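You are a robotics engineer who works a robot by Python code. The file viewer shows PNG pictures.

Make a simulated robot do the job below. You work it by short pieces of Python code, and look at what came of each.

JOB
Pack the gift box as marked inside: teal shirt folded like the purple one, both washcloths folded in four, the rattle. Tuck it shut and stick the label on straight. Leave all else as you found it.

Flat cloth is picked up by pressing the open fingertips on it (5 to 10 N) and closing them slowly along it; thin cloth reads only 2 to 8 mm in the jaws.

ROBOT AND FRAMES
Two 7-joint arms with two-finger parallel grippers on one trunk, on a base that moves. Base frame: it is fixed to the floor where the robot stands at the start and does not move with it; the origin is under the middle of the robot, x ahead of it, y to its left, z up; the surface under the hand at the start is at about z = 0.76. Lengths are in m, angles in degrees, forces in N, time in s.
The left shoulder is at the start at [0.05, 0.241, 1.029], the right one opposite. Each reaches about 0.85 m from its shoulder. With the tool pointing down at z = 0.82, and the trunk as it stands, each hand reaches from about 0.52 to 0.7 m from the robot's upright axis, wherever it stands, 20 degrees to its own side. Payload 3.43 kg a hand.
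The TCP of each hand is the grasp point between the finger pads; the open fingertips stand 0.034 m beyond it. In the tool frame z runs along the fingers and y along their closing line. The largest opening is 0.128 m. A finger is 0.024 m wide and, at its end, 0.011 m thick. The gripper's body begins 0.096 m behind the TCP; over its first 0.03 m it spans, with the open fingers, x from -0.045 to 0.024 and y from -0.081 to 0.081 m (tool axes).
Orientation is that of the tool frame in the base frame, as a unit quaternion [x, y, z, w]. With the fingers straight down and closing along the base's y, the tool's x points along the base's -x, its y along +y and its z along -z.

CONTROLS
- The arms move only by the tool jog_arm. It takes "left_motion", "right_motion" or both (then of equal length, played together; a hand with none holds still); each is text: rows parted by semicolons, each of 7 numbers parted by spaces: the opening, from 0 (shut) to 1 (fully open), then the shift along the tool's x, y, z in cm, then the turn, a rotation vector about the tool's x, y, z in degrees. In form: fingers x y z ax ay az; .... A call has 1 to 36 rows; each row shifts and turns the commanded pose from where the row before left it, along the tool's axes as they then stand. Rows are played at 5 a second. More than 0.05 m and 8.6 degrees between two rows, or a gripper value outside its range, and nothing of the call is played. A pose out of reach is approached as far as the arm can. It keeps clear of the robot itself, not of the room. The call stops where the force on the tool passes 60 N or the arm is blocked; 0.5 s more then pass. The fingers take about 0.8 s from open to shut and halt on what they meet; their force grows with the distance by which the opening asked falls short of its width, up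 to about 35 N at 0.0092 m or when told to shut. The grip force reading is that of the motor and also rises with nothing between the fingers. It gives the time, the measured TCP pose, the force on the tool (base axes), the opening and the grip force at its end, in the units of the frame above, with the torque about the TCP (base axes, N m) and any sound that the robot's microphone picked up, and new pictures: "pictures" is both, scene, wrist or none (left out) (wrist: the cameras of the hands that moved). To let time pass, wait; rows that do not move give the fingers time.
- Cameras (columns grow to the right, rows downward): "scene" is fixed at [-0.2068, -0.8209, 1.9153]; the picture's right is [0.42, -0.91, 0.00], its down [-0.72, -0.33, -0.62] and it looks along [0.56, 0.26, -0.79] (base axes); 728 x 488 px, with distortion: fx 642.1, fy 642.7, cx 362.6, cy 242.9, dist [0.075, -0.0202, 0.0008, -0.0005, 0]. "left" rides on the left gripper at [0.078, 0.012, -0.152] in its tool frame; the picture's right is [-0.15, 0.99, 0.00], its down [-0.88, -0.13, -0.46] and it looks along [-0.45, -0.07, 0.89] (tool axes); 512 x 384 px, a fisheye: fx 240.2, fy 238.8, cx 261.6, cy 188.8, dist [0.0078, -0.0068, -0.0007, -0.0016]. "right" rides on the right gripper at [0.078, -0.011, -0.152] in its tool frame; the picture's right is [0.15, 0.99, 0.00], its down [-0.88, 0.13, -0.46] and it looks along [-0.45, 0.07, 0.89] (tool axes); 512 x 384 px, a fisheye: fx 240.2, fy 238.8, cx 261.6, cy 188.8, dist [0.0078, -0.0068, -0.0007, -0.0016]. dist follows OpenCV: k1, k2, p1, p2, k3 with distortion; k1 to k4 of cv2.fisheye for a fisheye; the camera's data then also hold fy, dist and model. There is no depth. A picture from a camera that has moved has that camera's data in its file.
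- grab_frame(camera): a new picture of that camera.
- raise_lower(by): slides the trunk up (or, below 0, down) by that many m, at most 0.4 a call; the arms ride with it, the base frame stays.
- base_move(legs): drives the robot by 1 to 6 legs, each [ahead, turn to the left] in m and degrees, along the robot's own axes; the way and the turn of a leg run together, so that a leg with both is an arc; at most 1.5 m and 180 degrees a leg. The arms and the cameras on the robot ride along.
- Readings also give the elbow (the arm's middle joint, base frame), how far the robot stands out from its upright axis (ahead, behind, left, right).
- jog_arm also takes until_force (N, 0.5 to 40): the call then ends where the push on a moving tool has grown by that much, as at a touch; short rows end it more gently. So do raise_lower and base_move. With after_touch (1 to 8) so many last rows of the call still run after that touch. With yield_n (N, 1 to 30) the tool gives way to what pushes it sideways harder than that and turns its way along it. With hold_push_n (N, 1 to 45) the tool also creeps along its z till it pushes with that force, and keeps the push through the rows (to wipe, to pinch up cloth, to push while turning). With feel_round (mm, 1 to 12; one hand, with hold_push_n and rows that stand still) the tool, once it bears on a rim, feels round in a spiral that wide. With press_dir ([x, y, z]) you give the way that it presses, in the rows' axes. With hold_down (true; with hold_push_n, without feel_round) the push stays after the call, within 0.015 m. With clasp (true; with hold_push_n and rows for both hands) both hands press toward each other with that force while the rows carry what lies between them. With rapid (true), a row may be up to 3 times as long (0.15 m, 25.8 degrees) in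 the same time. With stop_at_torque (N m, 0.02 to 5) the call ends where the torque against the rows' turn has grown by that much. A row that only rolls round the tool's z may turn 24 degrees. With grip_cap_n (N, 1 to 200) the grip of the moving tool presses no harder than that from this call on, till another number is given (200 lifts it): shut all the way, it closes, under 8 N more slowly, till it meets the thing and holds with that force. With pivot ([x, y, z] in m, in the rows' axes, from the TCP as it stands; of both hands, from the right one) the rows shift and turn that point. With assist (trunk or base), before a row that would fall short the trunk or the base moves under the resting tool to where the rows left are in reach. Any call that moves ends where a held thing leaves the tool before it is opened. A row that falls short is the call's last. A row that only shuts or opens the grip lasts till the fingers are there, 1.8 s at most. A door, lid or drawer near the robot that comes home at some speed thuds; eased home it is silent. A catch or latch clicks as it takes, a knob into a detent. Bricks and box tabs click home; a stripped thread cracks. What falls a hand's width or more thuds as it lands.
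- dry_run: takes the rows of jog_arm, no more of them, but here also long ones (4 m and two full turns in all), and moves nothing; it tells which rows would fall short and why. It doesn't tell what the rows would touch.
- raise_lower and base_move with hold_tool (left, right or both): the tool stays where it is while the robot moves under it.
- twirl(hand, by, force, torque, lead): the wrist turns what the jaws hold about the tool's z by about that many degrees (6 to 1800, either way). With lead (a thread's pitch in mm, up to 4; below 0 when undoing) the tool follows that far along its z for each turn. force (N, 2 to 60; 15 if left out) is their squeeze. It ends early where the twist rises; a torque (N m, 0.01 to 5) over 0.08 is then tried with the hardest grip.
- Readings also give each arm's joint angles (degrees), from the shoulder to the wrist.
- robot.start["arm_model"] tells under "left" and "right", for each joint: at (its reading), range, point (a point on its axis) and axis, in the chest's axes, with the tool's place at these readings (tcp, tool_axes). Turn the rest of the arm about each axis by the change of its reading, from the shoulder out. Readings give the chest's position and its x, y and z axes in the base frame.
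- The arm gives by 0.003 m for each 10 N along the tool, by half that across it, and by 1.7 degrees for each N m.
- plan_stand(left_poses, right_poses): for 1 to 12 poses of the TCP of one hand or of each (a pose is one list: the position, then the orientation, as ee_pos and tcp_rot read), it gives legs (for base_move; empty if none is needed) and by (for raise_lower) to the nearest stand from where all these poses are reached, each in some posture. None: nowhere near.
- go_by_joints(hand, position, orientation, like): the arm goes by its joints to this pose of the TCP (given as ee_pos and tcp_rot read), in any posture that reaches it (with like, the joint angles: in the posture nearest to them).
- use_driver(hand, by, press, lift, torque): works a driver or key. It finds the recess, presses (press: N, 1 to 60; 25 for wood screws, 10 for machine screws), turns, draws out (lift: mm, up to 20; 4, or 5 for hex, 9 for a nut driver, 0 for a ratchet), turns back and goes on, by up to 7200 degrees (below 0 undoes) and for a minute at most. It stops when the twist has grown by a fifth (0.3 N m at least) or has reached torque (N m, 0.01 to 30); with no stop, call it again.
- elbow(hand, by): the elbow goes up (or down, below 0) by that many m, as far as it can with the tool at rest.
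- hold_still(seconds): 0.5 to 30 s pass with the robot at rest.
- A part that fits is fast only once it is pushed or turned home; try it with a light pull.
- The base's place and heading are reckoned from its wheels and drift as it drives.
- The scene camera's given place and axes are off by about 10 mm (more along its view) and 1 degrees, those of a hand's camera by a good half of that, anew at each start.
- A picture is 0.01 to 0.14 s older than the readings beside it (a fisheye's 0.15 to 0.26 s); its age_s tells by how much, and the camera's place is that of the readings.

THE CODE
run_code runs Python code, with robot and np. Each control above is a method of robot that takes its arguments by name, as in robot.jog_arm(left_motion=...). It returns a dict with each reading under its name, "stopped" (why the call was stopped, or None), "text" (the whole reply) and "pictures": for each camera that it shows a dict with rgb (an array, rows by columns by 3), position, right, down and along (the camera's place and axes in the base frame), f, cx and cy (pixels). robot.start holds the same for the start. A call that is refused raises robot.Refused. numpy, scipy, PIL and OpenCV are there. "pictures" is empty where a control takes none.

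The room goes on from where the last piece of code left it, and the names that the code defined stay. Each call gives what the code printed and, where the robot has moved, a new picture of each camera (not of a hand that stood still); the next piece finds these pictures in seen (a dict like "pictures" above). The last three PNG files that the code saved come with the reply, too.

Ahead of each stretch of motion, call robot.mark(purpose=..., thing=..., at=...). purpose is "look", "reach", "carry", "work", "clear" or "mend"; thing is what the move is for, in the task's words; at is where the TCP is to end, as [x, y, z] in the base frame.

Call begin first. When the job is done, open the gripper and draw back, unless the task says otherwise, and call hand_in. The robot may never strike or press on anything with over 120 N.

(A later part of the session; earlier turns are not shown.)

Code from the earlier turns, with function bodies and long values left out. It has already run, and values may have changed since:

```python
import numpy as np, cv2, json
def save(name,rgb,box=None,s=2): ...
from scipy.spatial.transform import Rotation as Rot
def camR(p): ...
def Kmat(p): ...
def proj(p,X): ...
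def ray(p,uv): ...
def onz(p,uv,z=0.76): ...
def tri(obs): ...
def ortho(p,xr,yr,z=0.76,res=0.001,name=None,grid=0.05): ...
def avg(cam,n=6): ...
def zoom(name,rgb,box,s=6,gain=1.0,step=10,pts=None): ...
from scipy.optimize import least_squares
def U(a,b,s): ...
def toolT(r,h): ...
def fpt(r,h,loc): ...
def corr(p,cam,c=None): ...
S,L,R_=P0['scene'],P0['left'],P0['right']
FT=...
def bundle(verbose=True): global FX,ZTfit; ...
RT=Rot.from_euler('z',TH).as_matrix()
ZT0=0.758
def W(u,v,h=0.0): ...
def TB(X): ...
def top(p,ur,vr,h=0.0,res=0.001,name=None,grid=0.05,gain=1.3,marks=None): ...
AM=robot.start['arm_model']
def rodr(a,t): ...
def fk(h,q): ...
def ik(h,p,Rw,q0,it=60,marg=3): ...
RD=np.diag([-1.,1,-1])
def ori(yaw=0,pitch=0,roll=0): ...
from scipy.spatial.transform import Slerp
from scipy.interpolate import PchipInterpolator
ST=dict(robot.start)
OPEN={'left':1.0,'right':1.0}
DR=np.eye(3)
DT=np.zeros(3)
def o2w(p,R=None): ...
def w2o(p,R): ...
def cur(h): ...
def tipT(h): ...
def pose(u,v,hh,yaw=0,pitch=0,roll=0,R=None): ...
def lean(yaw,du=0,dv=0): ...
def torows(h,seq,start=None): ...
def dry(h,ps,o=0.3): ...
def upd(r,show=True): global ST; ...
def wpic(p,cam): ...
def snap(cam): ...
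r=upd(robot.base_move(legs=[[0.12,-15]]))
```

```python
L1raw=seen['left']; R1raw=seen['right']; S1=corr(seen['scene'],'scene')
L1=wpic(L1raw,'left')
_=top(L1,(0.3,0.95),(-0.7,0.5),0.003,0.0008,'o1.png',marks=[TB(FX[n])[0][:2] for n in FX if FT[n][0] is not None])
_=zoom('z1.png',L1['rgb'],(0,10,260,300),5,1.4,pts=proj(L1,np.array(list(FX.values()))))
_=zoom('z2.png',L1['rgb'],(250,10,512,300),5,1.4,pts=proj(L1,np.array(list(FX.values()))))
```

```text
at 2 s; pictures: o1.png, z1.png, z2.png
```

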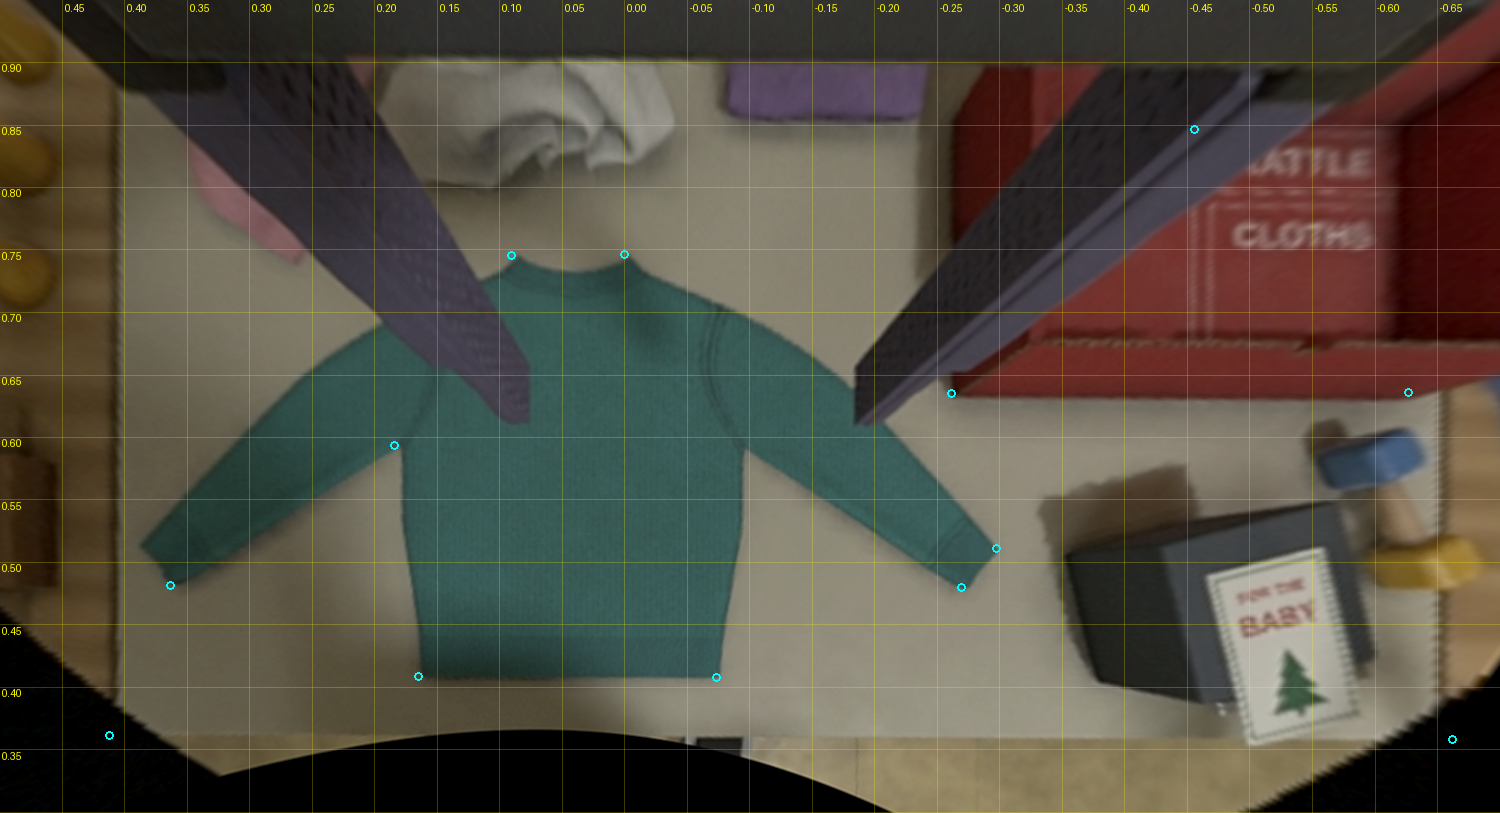

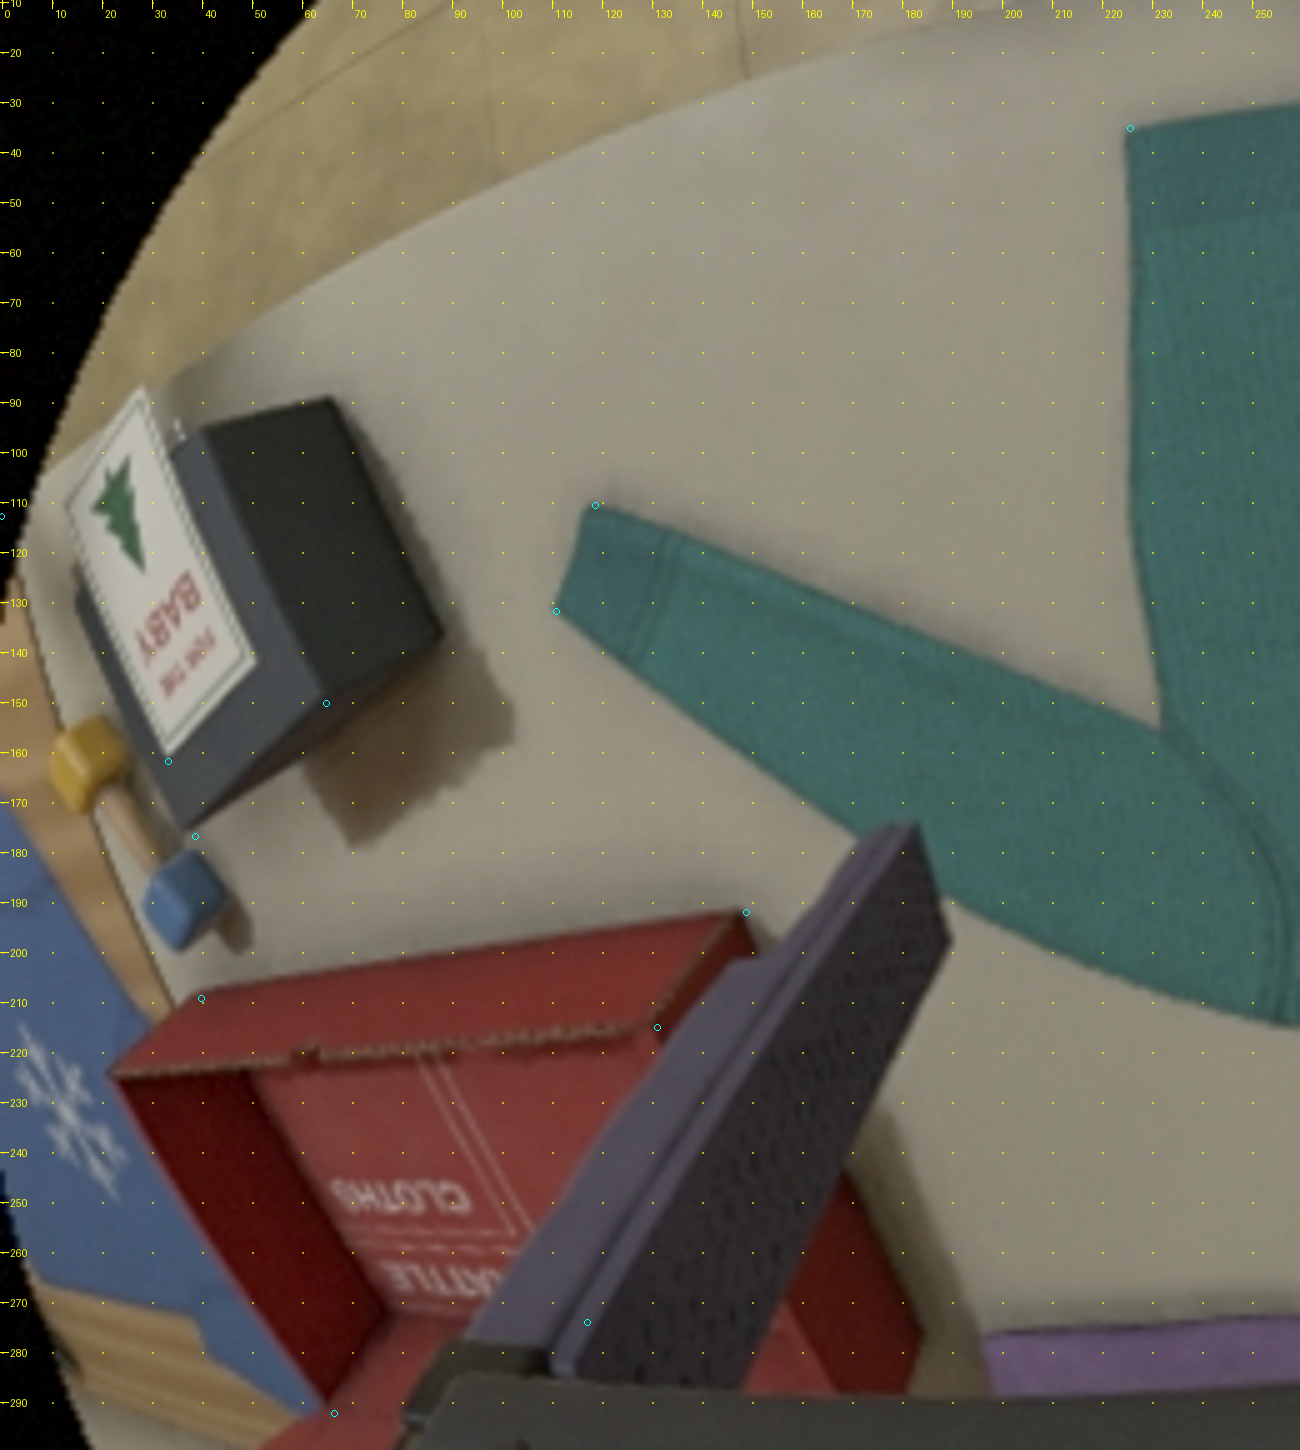

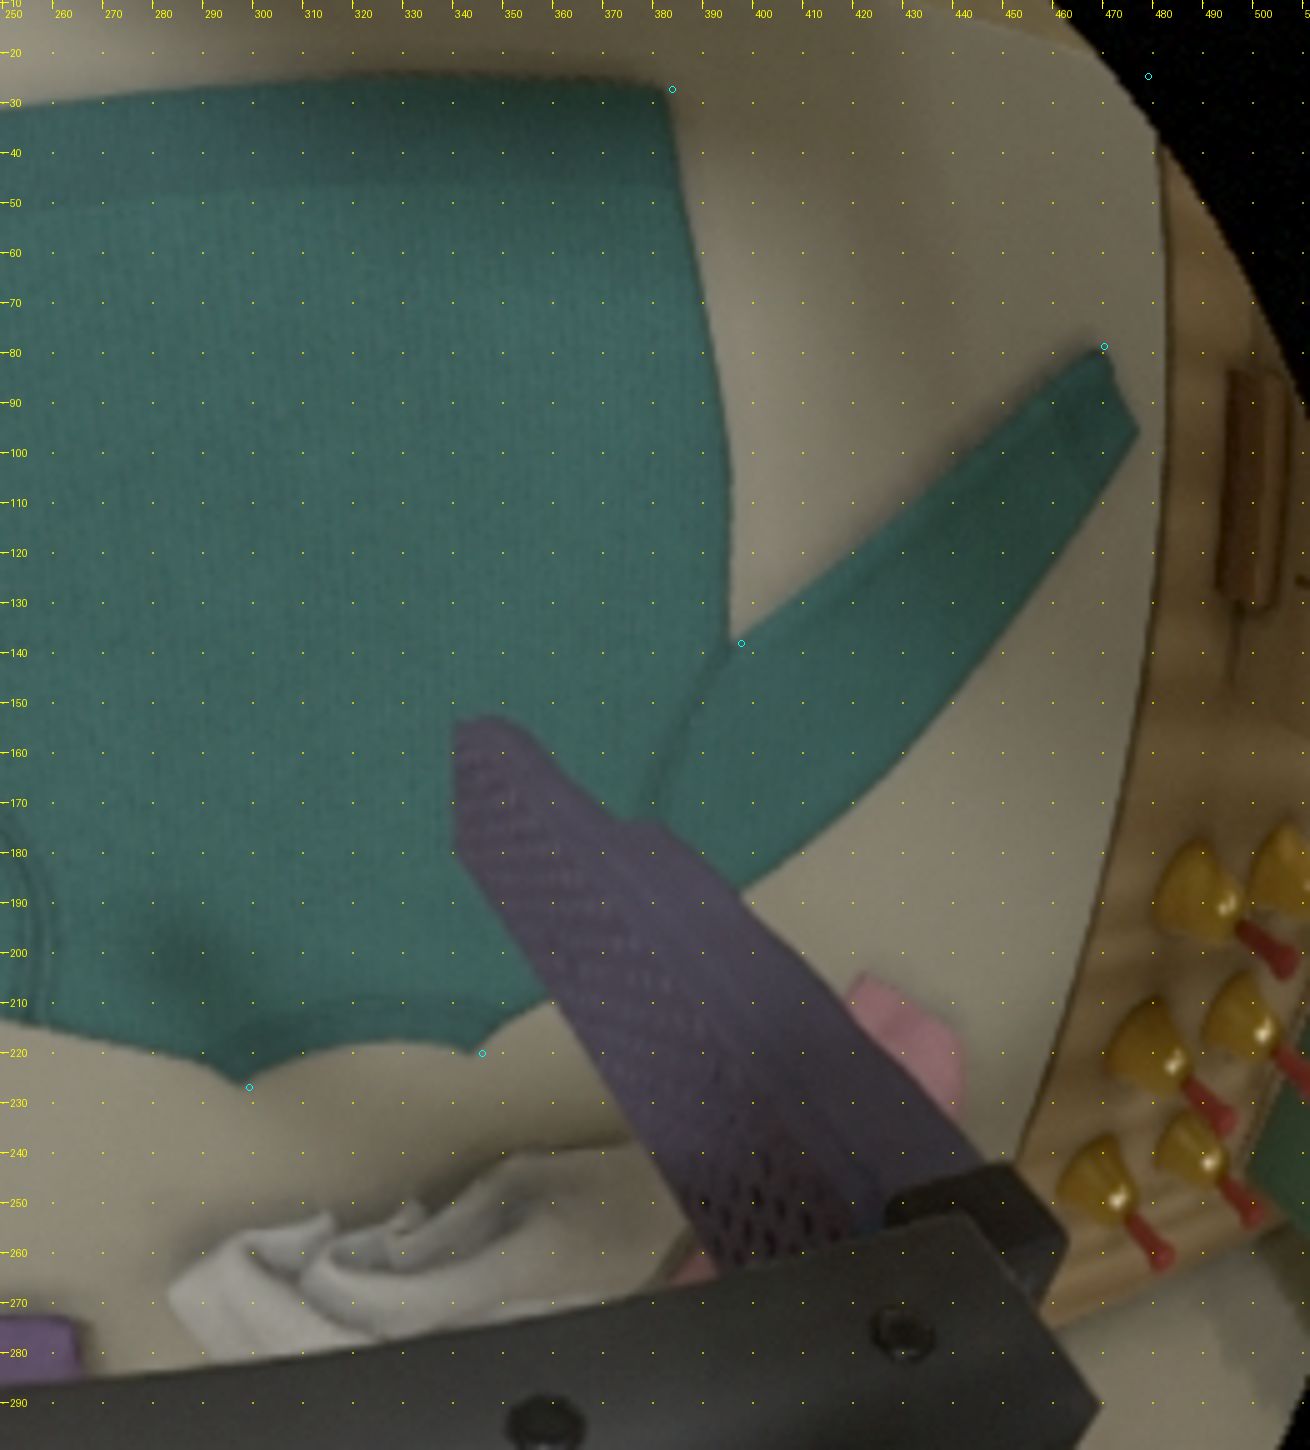

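```python
def register(obs,verbose=True):
    "obs: (rawpic,cam,Xworld,uv) -> planar odometry correction"
    global DR,DT
    c=np.array(ST['chest position'])*[1,1,0]
    def mk(v):
        R=Rot.from_euler('z',v[2]).as_matrix(); return R,c-R@c+np.array([v[0],v[1],0])
    def res(v):
        R,t=mk(v); return np.concatenate([proj(corr(p,cam),R.T@(X-t))[0]-uv for p,cam,X,uv in obs])
    s=least_squares(res,np.zeros(3),x_scale=0.01); DR,DT=mk(s.x)
    if verbose: print('shift mm',(s.x[:2]*1000).round(1),'deg',np.degrees(s.x[2]).round(2),'res',s.fun.round(1))
register([(L1raw,'left',FX[n],uv) for n,uv in dict(hemR=(224.7,35.5),hemL=(382.7,27.5),cufR1=(117,110.5),cufR2=(110,131.5),colR=(298,226),colL=(344,220),cufL1=(469.5,78.5),pitL=(395.5,138.5),boxFLb=(147.5,191.5),boxFRb=(38.5,208)).items()])
from scipy.spatial.transform import RotationSpline
def plan(h,vias,speed=0.2,rspeed=35,n=None,o0=None,ease=0.7,start=None):
    """vias: (p,R,open) world TCP. smooth path through them; returns row targets"""
    p0,R0=cur(h) if start is None else start
    P=[p0]+[v[0] for v in vias]; Q=[R0]+[v[1] for v in vias]; O=[OPEN[h] if o0 is None else o0]+[v[2] for v in vias]
    dt=[max(np.linalg.norm(P[i+1]-P[i])/speed,np.degrees(Rot.from_matrix(Q[i].T@Q[i+1]).magnitude())/rspeed,abs(O[i+1]-O[i])*0.8,0.02) for i in range(len(vias))]
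    T=np.r_[0,np.cumsum(dt)]
    fp=PchipInterpolator(T,np.array(P)); fr=Slerp(T,Rot.from_matrix(np.array(Q)))
    N=n or max(1,int(np.ceil(T[-1]*5+ease*2)))
    while True:
        s=np.arange(1,N+1)/N; a=min(0.5,ease*2.0/N)
        if a>0:
            g=np.where(s<a,s*s/(2*a),np.where(s>1-a,1-a-(1-s)**2/(2*a),s-a/2))/(1-a)
        else: g=s
        t=np.clip(g*T[-1],0,T[-1]); pp=fp(t); qq=fr(t).as_matrix(); oo=np.interp(t,T,O)
        dp=np.linalg.norm(np.diff(np.r_[[p0],pp],axis=0),axis=1).max()
        qa=np.r_[[R0],qq]; dq=max(np.degrees(Rot.from_matrix(qa[i].T@qa[i+1]).magnitude()) for i in range(N))
        if (dp<0.0485 and dq<8.4): break
        if n: raise ValueError(f'too fast {dp} {dq}')
        N+=1
    return list(zip(pp,qq,oo))
def both(L=None,R=None,**kw):
    sq={}
    for h,v in(('left',L),('right',R)):
        if v: sq[h]=plan(h,v,**kw)
    N=max(len(s) for s in sq.values())
    for h,v in(('left',L),('right',R)):
        if v and len(sq[h])<N: sq[h]=plan(h,v,**{**kw,'n':N})
    return sq
def check(sq):
    return robot.dry_run(**{h+'_motion':torows(h,s) for h,s in sq.items()})['text']
def play(sq,show=True,force=False,**kw):
    N=len(next(iter(sq.values()))); assert N<=36,N
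    if not force:
        t=check(sq)
        if 'every row is in reach' not in t: raise RuntimeError(t)
    r=robot.jog_arm(**{h+'_motion':torows(h,s) for h,s in sq.items()},**kw)
    for h,s in sq.items(): OPEN[h]=float(s[-1][2])
    upd(r,show)
    if show:
        for h,s in sq.items():
            p,R=cur(h); print('  ',h,'err mm',((p-s[-1][0])@RT*1000).round(1),'deg',np.degrees(Rot.from_matrix(R.T@s[-1][1]).magnitude()).round(2),'rows',N)
    return r
def V(u,v,hh,o,yaw=0,du=0,dv=0):
    p,R=pose(u,v,hh,R=lean(yaw,du,dv)); return (p,R,o/0.128)
def mark(purpose,thing,via):
    robot.mark(purpose=purpose,thing=thing,at=[round(float(x),4) for x in w2o(via[0],via[1])[0]])
print((lean(0,20,0)[:,2]@RT).round(2),(lean(0,0,20)[:,2]@RT).round(2))
Lv=[V(0.66,0.06,0.19,0.128,-22,22,-8)]
Rv=[V(0.40,-0.40,0.14,0.07,-25),V(0.505,-0.262,0.08,0.04,-41)]
sq=both(Lv,Rv); print(len(sq['left']),check(sq))
```

```text
shift mm [0.7 1.1] deg 0.18 res [-0.6 -0.6  0.1 -0.2  0.2 -0.3 -0.4 -0.1 -0.4  1.   0.4  0.3  0.1  0.5
  1.  -0.2 -0.3 -0.   0.3  0.5]
[ 0.34 -0.   -0.94] [-0.    0.34 -0.94]
12 every row is in reach
at 2 s; pictures: scene
```

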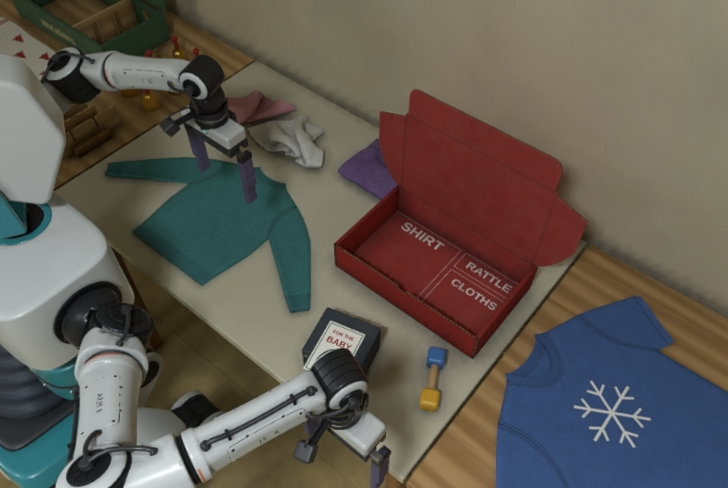

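```python
Rv=[V(0.40,-0.41,0.14,0.08,-22),V(0.515,-0.259,0.085,0.04,-40)]
sq=both(Lv,Rv); mark('reach','teal shirt',Rv[-1]); r=play(sq)
robot.hold_still
L2=snap('left'); R2=snap('right')
_=top(L2,(0.7,1.1),(-0.35,0.42),0.015,0.0005,'o1.png',gain=1.5)
save('z1.png',np.rot90(L2['rgb'],2).copy(),None,3)
```

```text
t 4.7 stopped None
  left tip [0.66   0.0599 0.1917] open 0.1276 grip 0.1 F [-0.4, 0.7, 0.0] q [108.3, 24.2, -83.4, 92.0, -90.6, 88.1, -132.6]
  right tip [ 0.5153 -0.2587  0.0862] open 0.0455 grip 0.1 F [-0.1, 0.8, 0.3] q [-30.2, 135.3, 30.6, 115.5, 122.5, -68.0, 82.7]
  {"left joints allow a turn about the tool's z of": [30.0, -300.0], "right joints allow a turn about the tool's z of": [100.0, -260.0]}
   left err mm [-0.1 -0.3  1.7] deg 0.26 rows 12
   right err mm [0.3 0.4 1.2] deg 0.27 rows 12
at 5 s; pictures: scene, right, left, o1.png, z1.png
```

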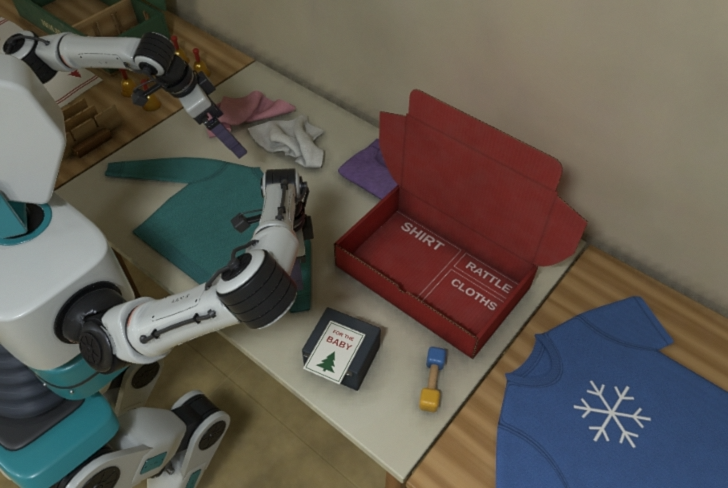

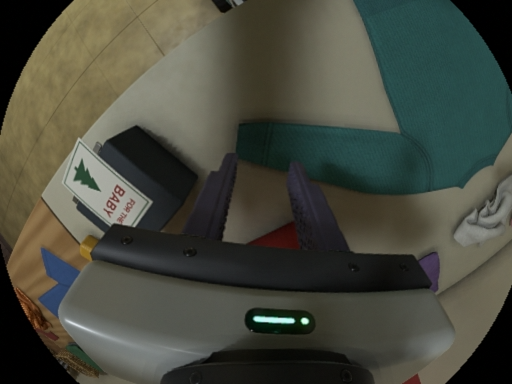

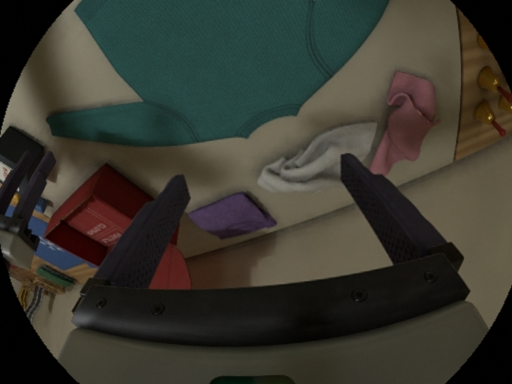

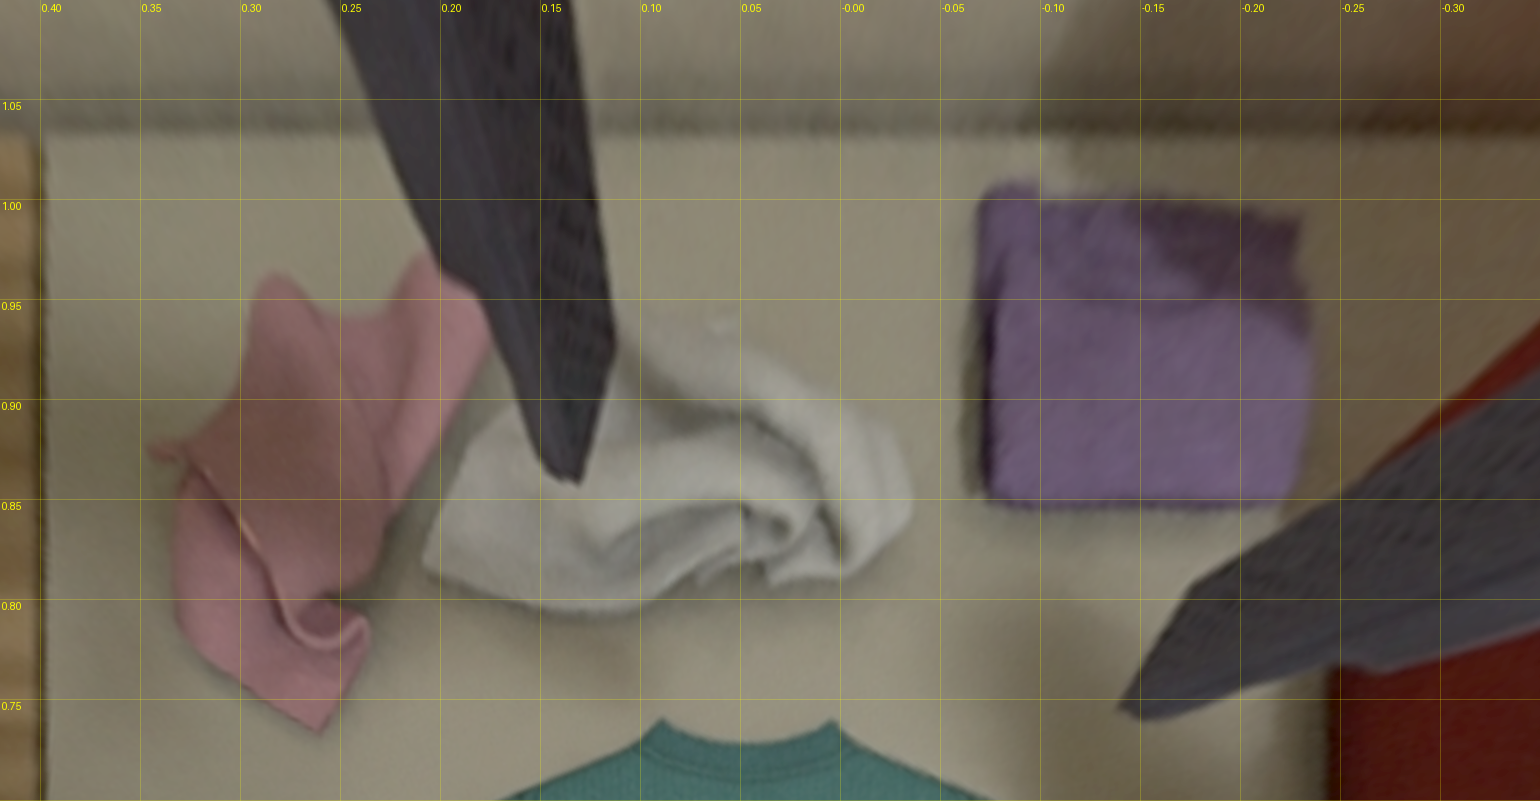

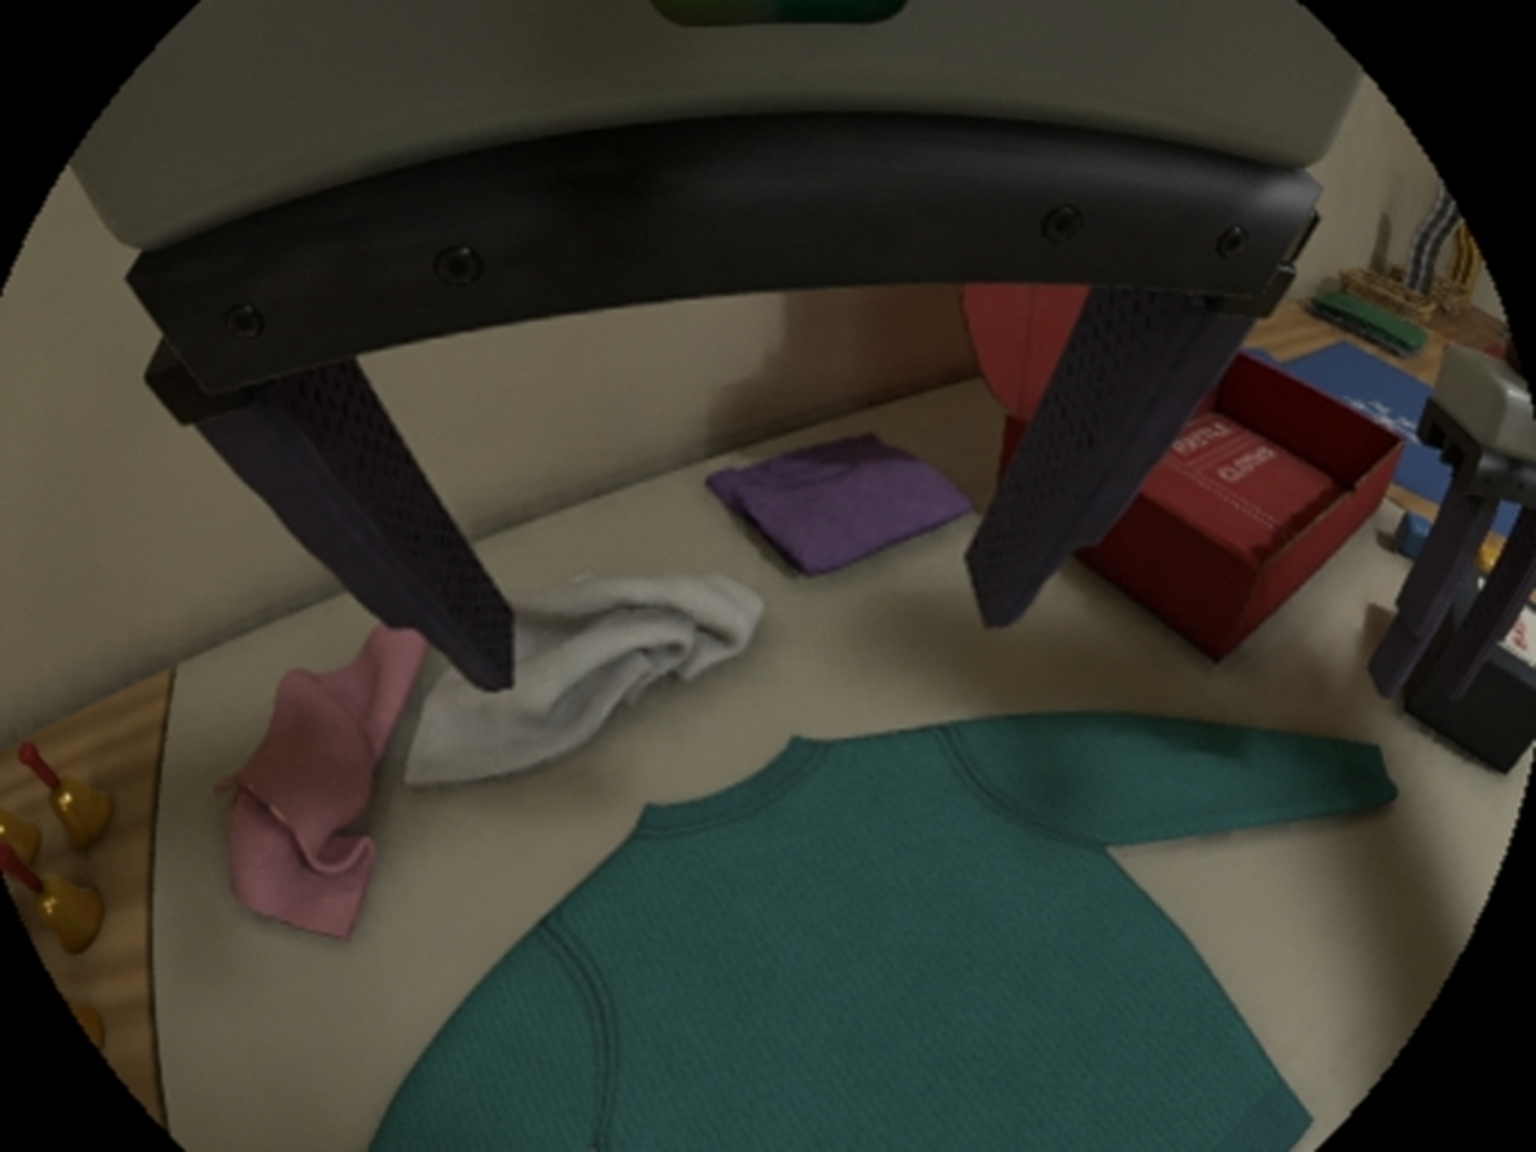

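```python
def snapN(cam,n=5):
    ps=[robot.grab_frame(camera=cam)['pictures'][cam] for i in range(n)]
    p=dict(ps[-1]); p['rgb']=np.clip(np.mean([q['rgb'].astype(float) for q in ps],0)+.5,0,255).astype(np.uint8); return wpic(p,cam)
L2=snapN('left',8); S2=snapN('scene',4)
im=zoom(None,L2['rgb'],(180,180,290,250),13,1.8); im.save('z1.png')
_=zoom('z2.png',L2['rgb'],(250,60,450,205),7,1.6)
_=zoom('z3.png',S2['rgb'],(290,295,460,420),8,1.5)
print(ST['right_elbow'],TB(np.array(ST['right_elbow'])),TB(np.array(ST['left_elbow'])),ST['chest position'])
```

```text
[0.1688, -0.5009, 1.2187] [[ 0.29269074 -0.44014359  0.4607    ]] [[0.44476527 0.3654667  0.3653    ]] [0.1183, -0.0173, 1.0285]
at 5 s; pictures: z1.png, z2.png, z3.png
```

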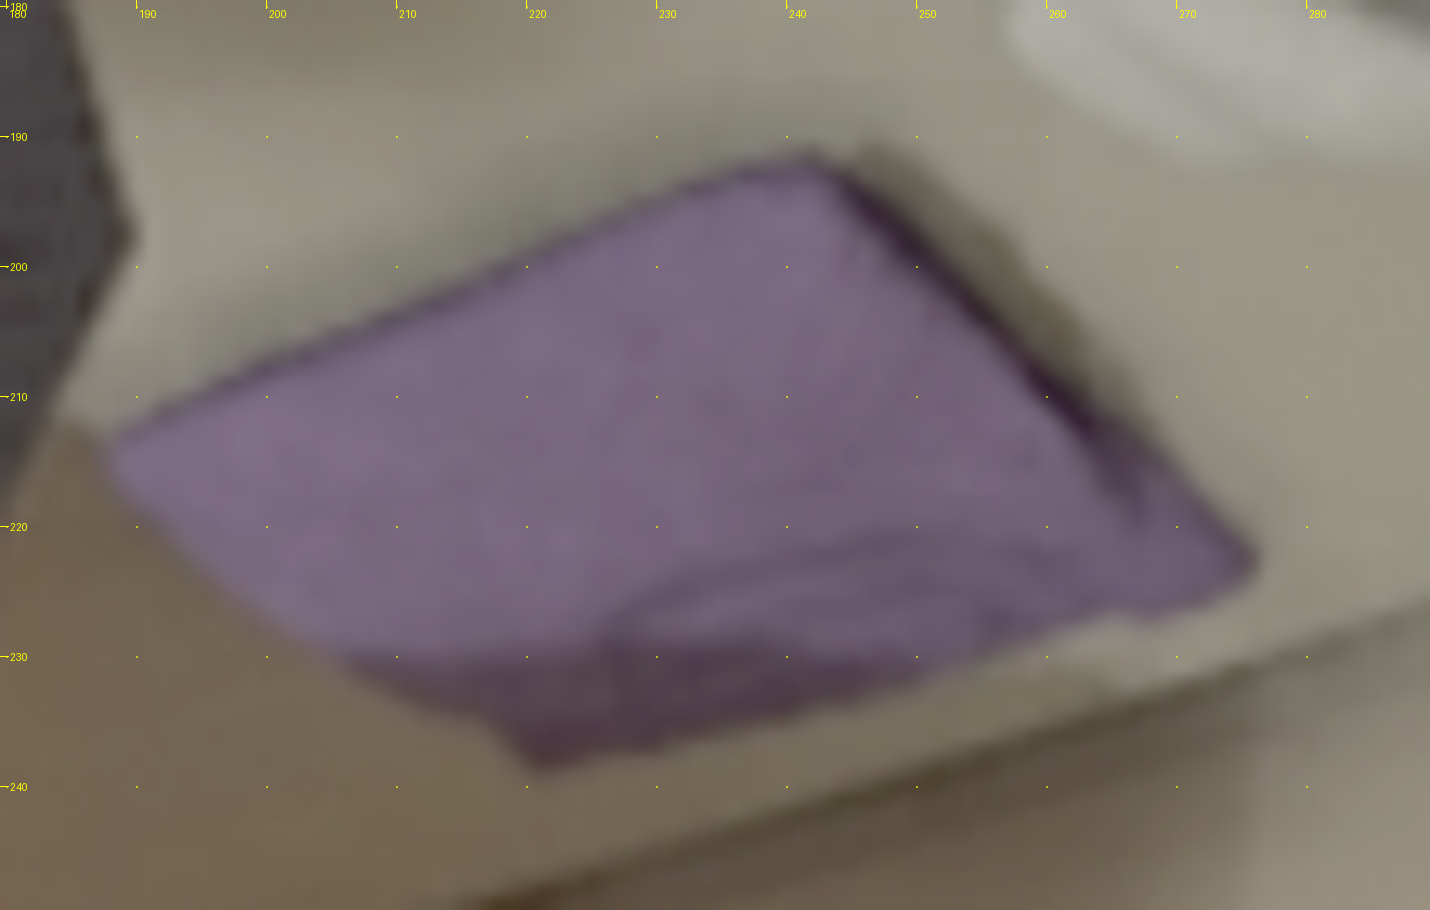

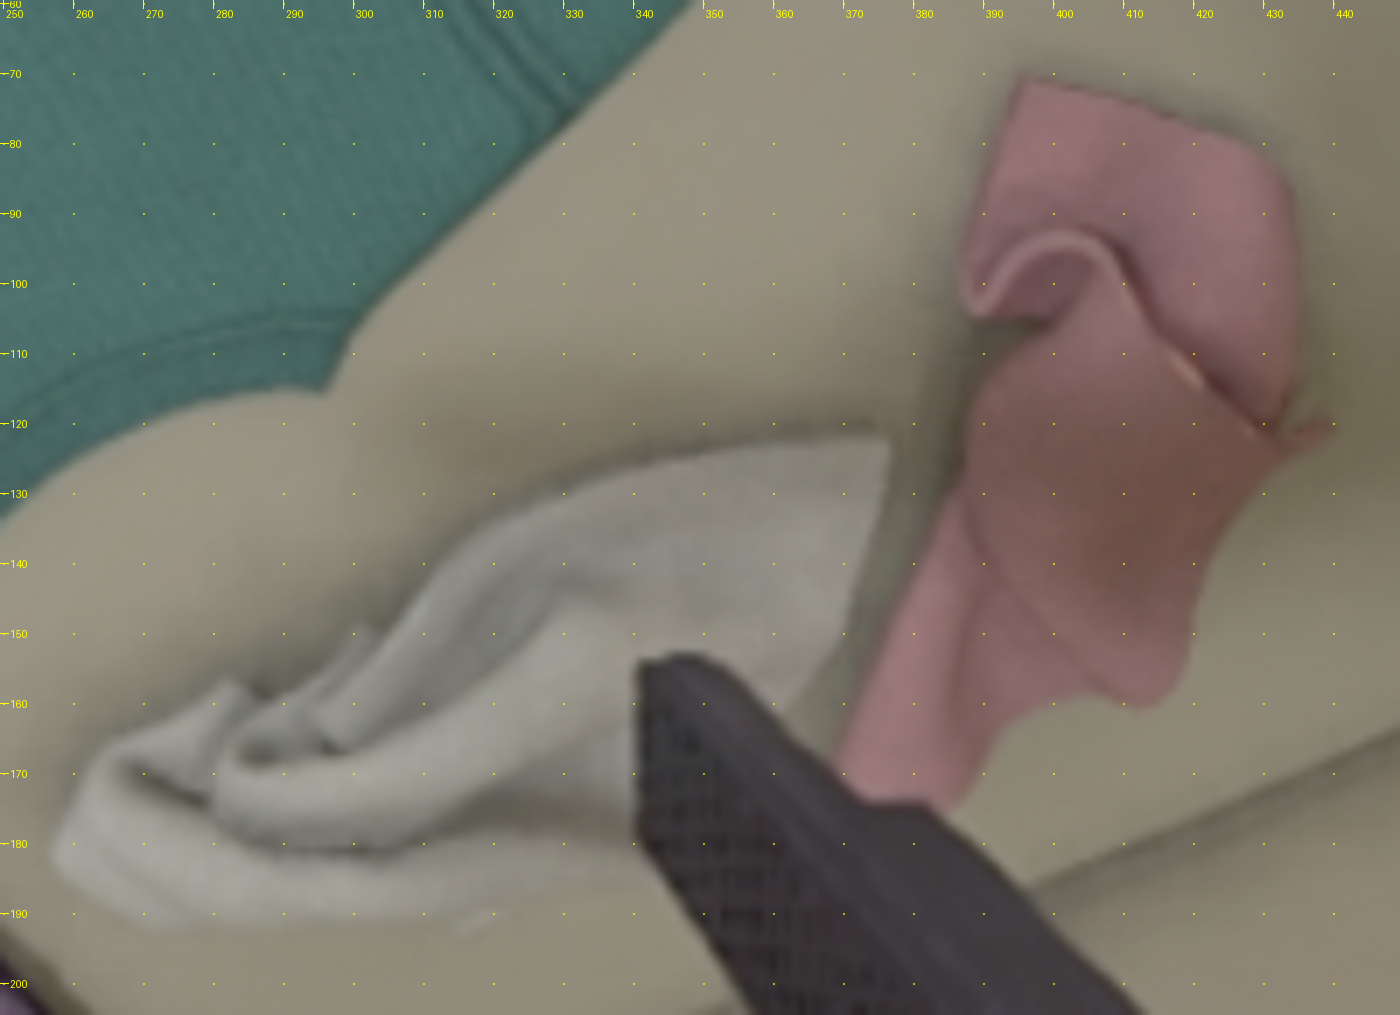

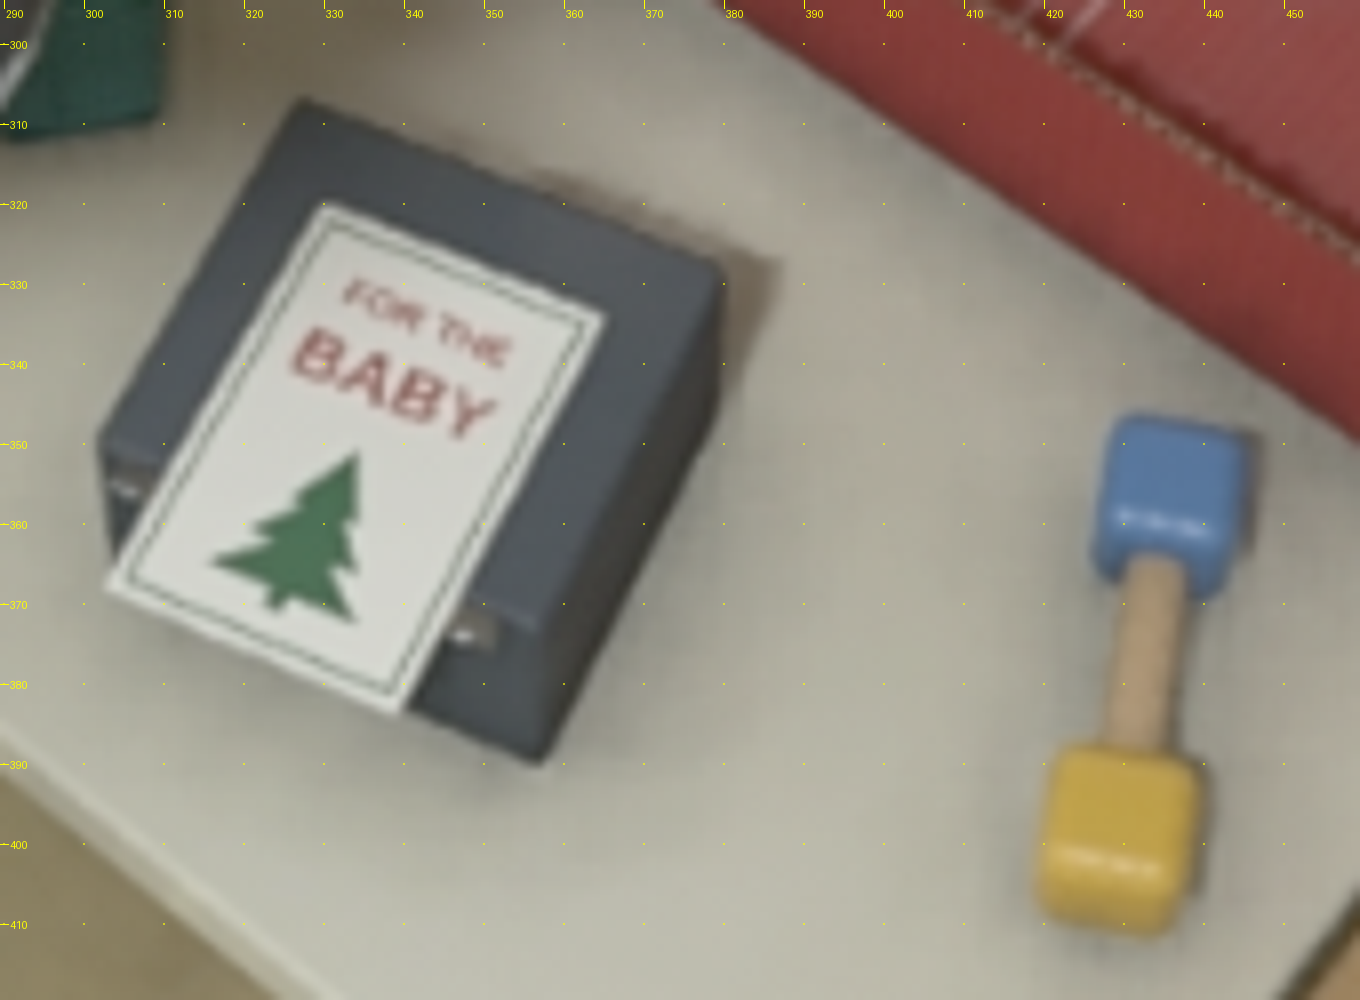

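```python
L1=wpic(L1raw,'left')
for nm,ob in dict(FL=[(S2,(337.5,170)),(L2,(242,191.5)),(L1,(264.5,273.5))],BL=[(S2,(376,138)),(L2,(276,222.5))],FR=[(L2,(187.5,215)),(L1,(196,276.5))]).items():
    X,e=tri(ob); print(nm,TB(X).round(3),np.round(e,1))
print(TB(onz(L2,(221,238.5),ZT0+0.008)))
Lv=[V(0.60,0.25,0.19,0.08,10,10,0),V(0.54,0.40,0.16,0.04,40,0,0)]
Rv=[V(0.515,-0.259,0.005,0.04,-40)]
sq=both(Lv,Rv); mark('reach','teal shirt',Rv[-1]); r=play(sq)
def still(h,n,o=None): return '; '.join([f'{OPEN[h] if o is None else o:.4f} 0 0 0 0 0 0']*n)
r=upd(robot.jog_arm(right_motion=still('right',3),hold_push_n=7)); print(r['text'][:200])
```

```text
FL [[ 0.856 -0.076  0.01 ]] [0.6 0.4 0.7]
BL [[ 1.013 -0.075  0.007]] [0.4 0.4]
FR [[ 0.854 -0.228  0.01 ]] [1.3 1.3]
[[ 0.99817554 -0.23581804  0.008     ]]
t 7.3 stopped None
  left tip [0.5416 0.4006 0.1576] open 0.0396 grip 0.1 F [-0.1, -0.5, 0.8] q [110.6, 68.3, -86.9, 98.7, -78.3, 110.4, -107.3]
  right tip [ 0.5151 -0.2594  0.0046] open 0.0401 grip 0.0 F [0.4, -1.1, 3.5] q [-40.9, 135.1, 28.2, 117.9, 112.6, -57.2, 87.5]
  {"left joints allow a turn about the tool's z of": [60.0, -280.0], "right joints allow a turn about the tool's z of": [90.0, -260.0]}
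   left err mm [ 1.5  0.9 -2.4] deg 0.58 rows 11
   right err mm [ 0.1 -0.6 -0.4] deg 0.36 rows 11
t 8.0 stopped None
  left tip [0.5406 0.3995 0.1582] open 0.0396 grip 0.1 F [-0.6, 0.0, -0.2] q [110.6, 68.2, -87.0, 98.7, -78.4, 110.4, -107.3]
  right tip [ 0.5152 -0.2594  0.0043] open 0.0402 grip 0.5 F [-0.9, -0.5, 7.8] q [-41.1, 135.3, 28.2, 117.8, 112.5, -57.2, 87.6]
  {'left_mean force': [-0.1, 0.22, 0.12], 'right_mean force': [-0.94, -0.86, 5.41], "right joints allow a turn about the tool's z of": [90.0, -260.0]}
time: 8.0
left_ee_pos: [0.6256, 0.2435, 0.9502]
left_tcp_rot: [-0.211, 0.977, -0.003, 0.0]
left_wrist_force: [-0.6, 0.0, -0.2]
left_mean force: [-0.1, 0.22, 0.12]
left_wrist_torque: [-0.03, -0.01, 0.0
at 8 s; pictures: scene, right, left
```

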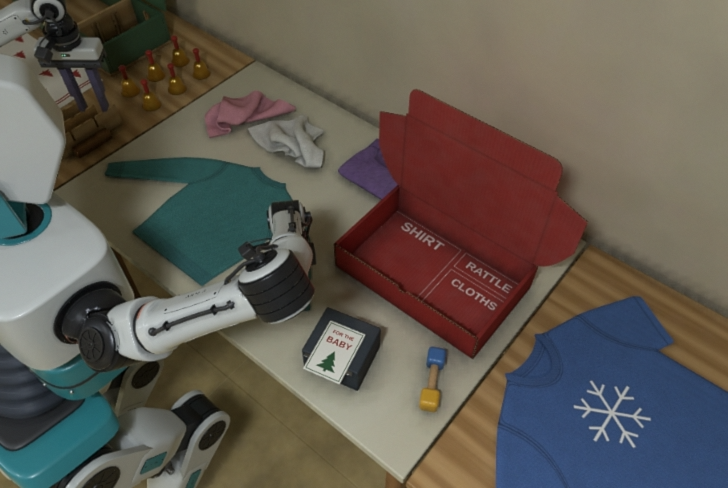

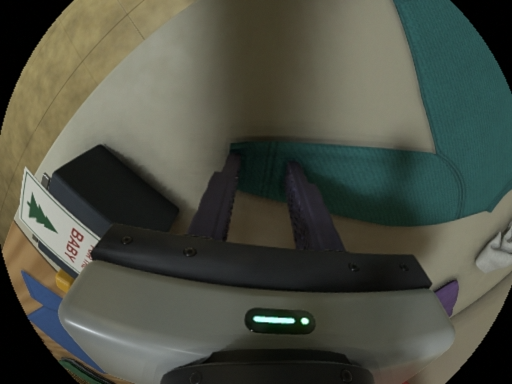

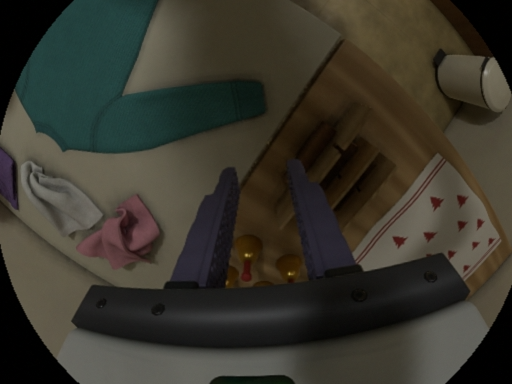

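```python
def pinchrows(h,sy=0.0,n=6,pre=0,post=2,sx=0.0):
    o=OPEN[h]; rows=[f'{o:.4f} 0 0 0 0 0 0']*pre
    for i in range(1,n+1): rows.append(f'{o*(1-i/n):.4f} {sx*100/n:.3f} {sy*100/n:.3f} 0 0 0 0')
    rows+=['0 0 0 0 0 0 0']*post
    return '; '.join(rows)
robot.mark(purpose='work',thing='teal shirt',at=W(0.525,-0.247,0.038).round(4).tolist())
r=upd(robot.jog_arm(right_motion=pinchrows('right',0.016),hold_push_n=7)); OPEN['right']=0
R3=snap('right'); _=zoom('z1.png',R3['rgb'],(170,90,400,260),6,1.6,step=0)
```

```text
t 9.9 stopped None
  left tip [0.5406 0.3995 0.1583] open 0.0396 grip 0.0 F [0.1, 0.1, -0.4] q [110.6, 68.2, -87.0, 98.7, -78.4, 110.4, -107.3]
  right tip [ 0.5249 -0.2475  0.0043] open 0.0038 grip 34.7 F [-2.3, 0.3, 8.5] q [-43.3, 137.7, 30.3, 115.4, 114.2, -56.9, 87.7]
  {'left_mean force': [0.16, 0.05, 0.02], 'right_mean force': [-1.6, -0.7, 6.3], "right joints allow a turn about the tool's z of": [90.0, -260.0]}
at 10 s; pictures: scene, right, z1.png
```

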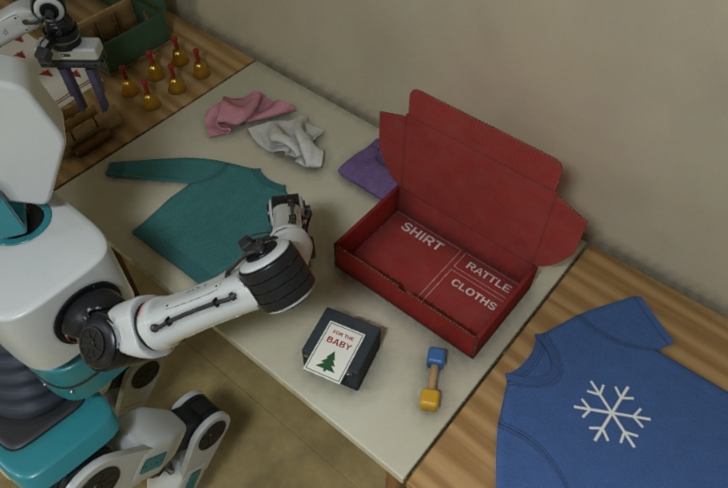

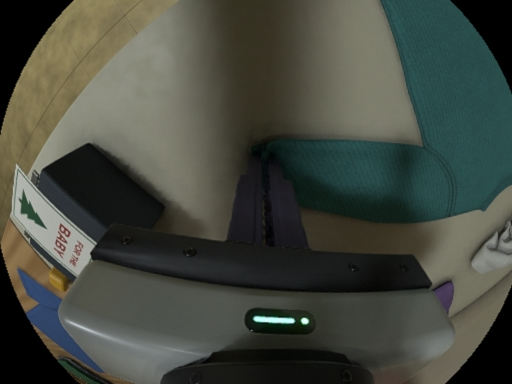

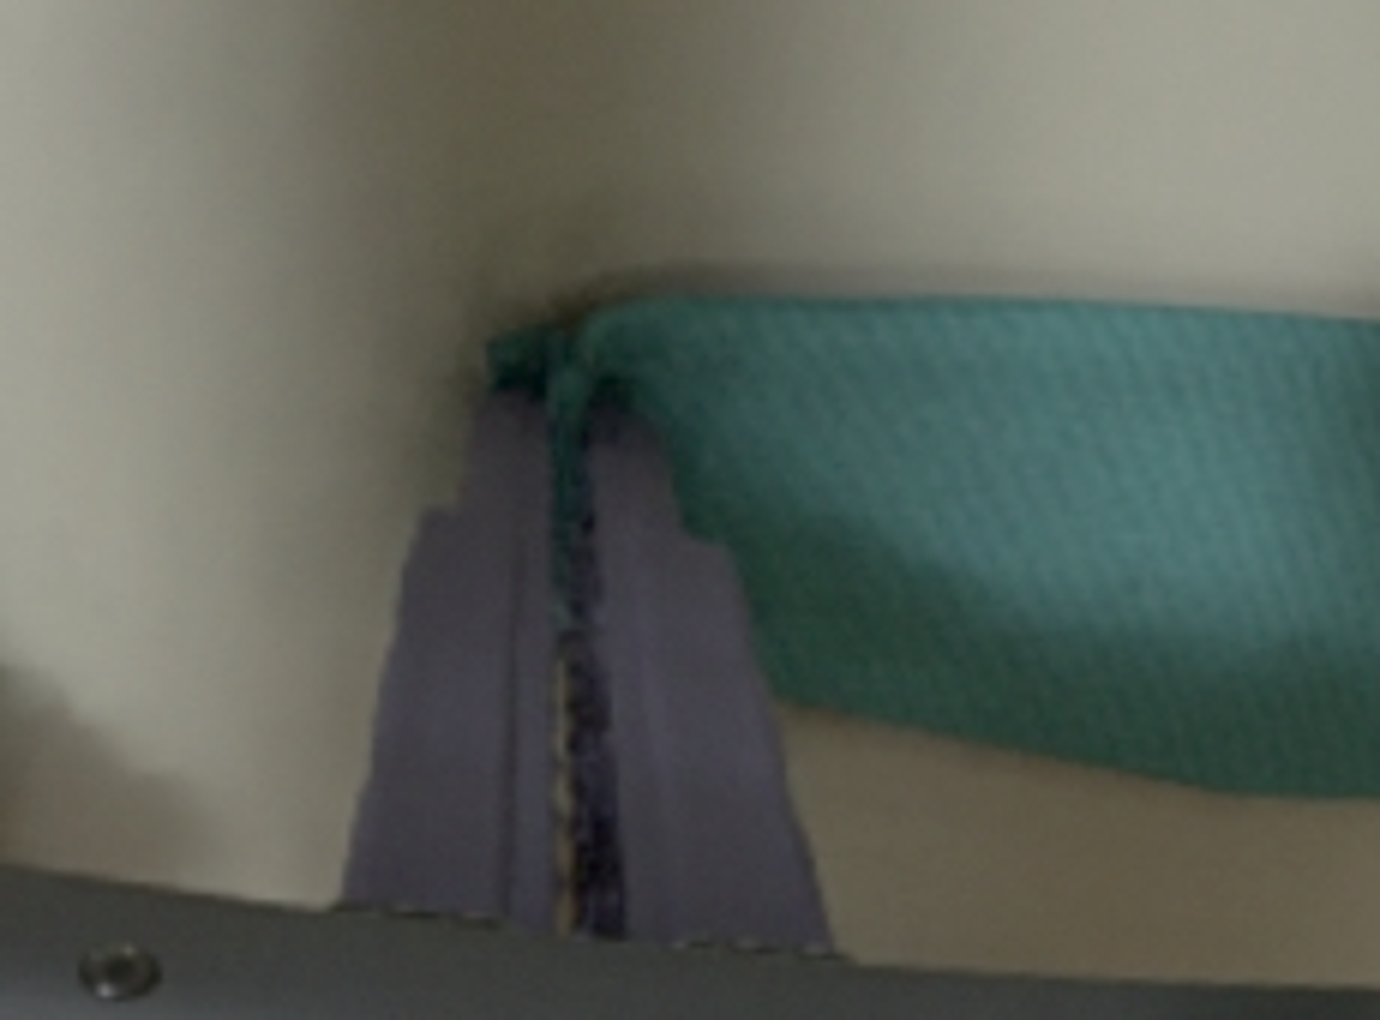

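```python
Rv=[V(0.527,-0.20,0.065,0,-32),V(0.53,-0.03,0.15,0,-10,0,8),V(0.528,0.10,0.11,0,5,0,12),V(0.527,0.165,0.045,0,15,0,12)]
sq=both(None,Rv,speed=0.14); print(len(sq['right']),check(sq))
mark('work','teal shirt',Rv[-1]); r=play(sq)
def views(ur=(0.35,0.8),vr=(-0.33,0.42),h=0.005,cams=('scene','left','right'),res=0.0007,gain=1.5,marks=None):
    global VW
    VW={}
    for i,c in enumerate(cams):
        VW[c]=snapN(c,2); top(VW[c],ur,vr,h,res,f'o{i+1}.png',gain=gain,marks=marks)
views()
```

```text
19 right hand would fall short: row 9, 10, 11, 12, 13, 14, 15, 16, 17, 18, 19 (row 9: joint 1, 2 at its end (1 is at the shoulder); short by 0.014 m and 2.0 degrees; another posture of the arm reaches the last pose; with assist the robot looks for a place from which the rows are in reach)
Traceback (most recent call last):
  File "code16", line 4, in <module>
    mark('work','teal shirt',Rv[-1]); r=play(sq)
                                        ~~~~^^^^
  File "code11", line 48, in play
    if 'every row is in reach' not in t: raise RuntimeError(t)
                                         ^^^^^^^^^^^^^^^^^^^^^
RuntimeError: right hand would fall short: row 9, 10, 11, 12, 13, 14, 15, 16, 17, 18, 19 (row 9: joint 1, 2 at its end (1 is at the shoulder); short by 0.014 m and 2.0 degrees; another posture of the arm reaches the last pose; with assist the robot looks for a place from which the rows are in reach)
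at 10 s; pictures: scene
```

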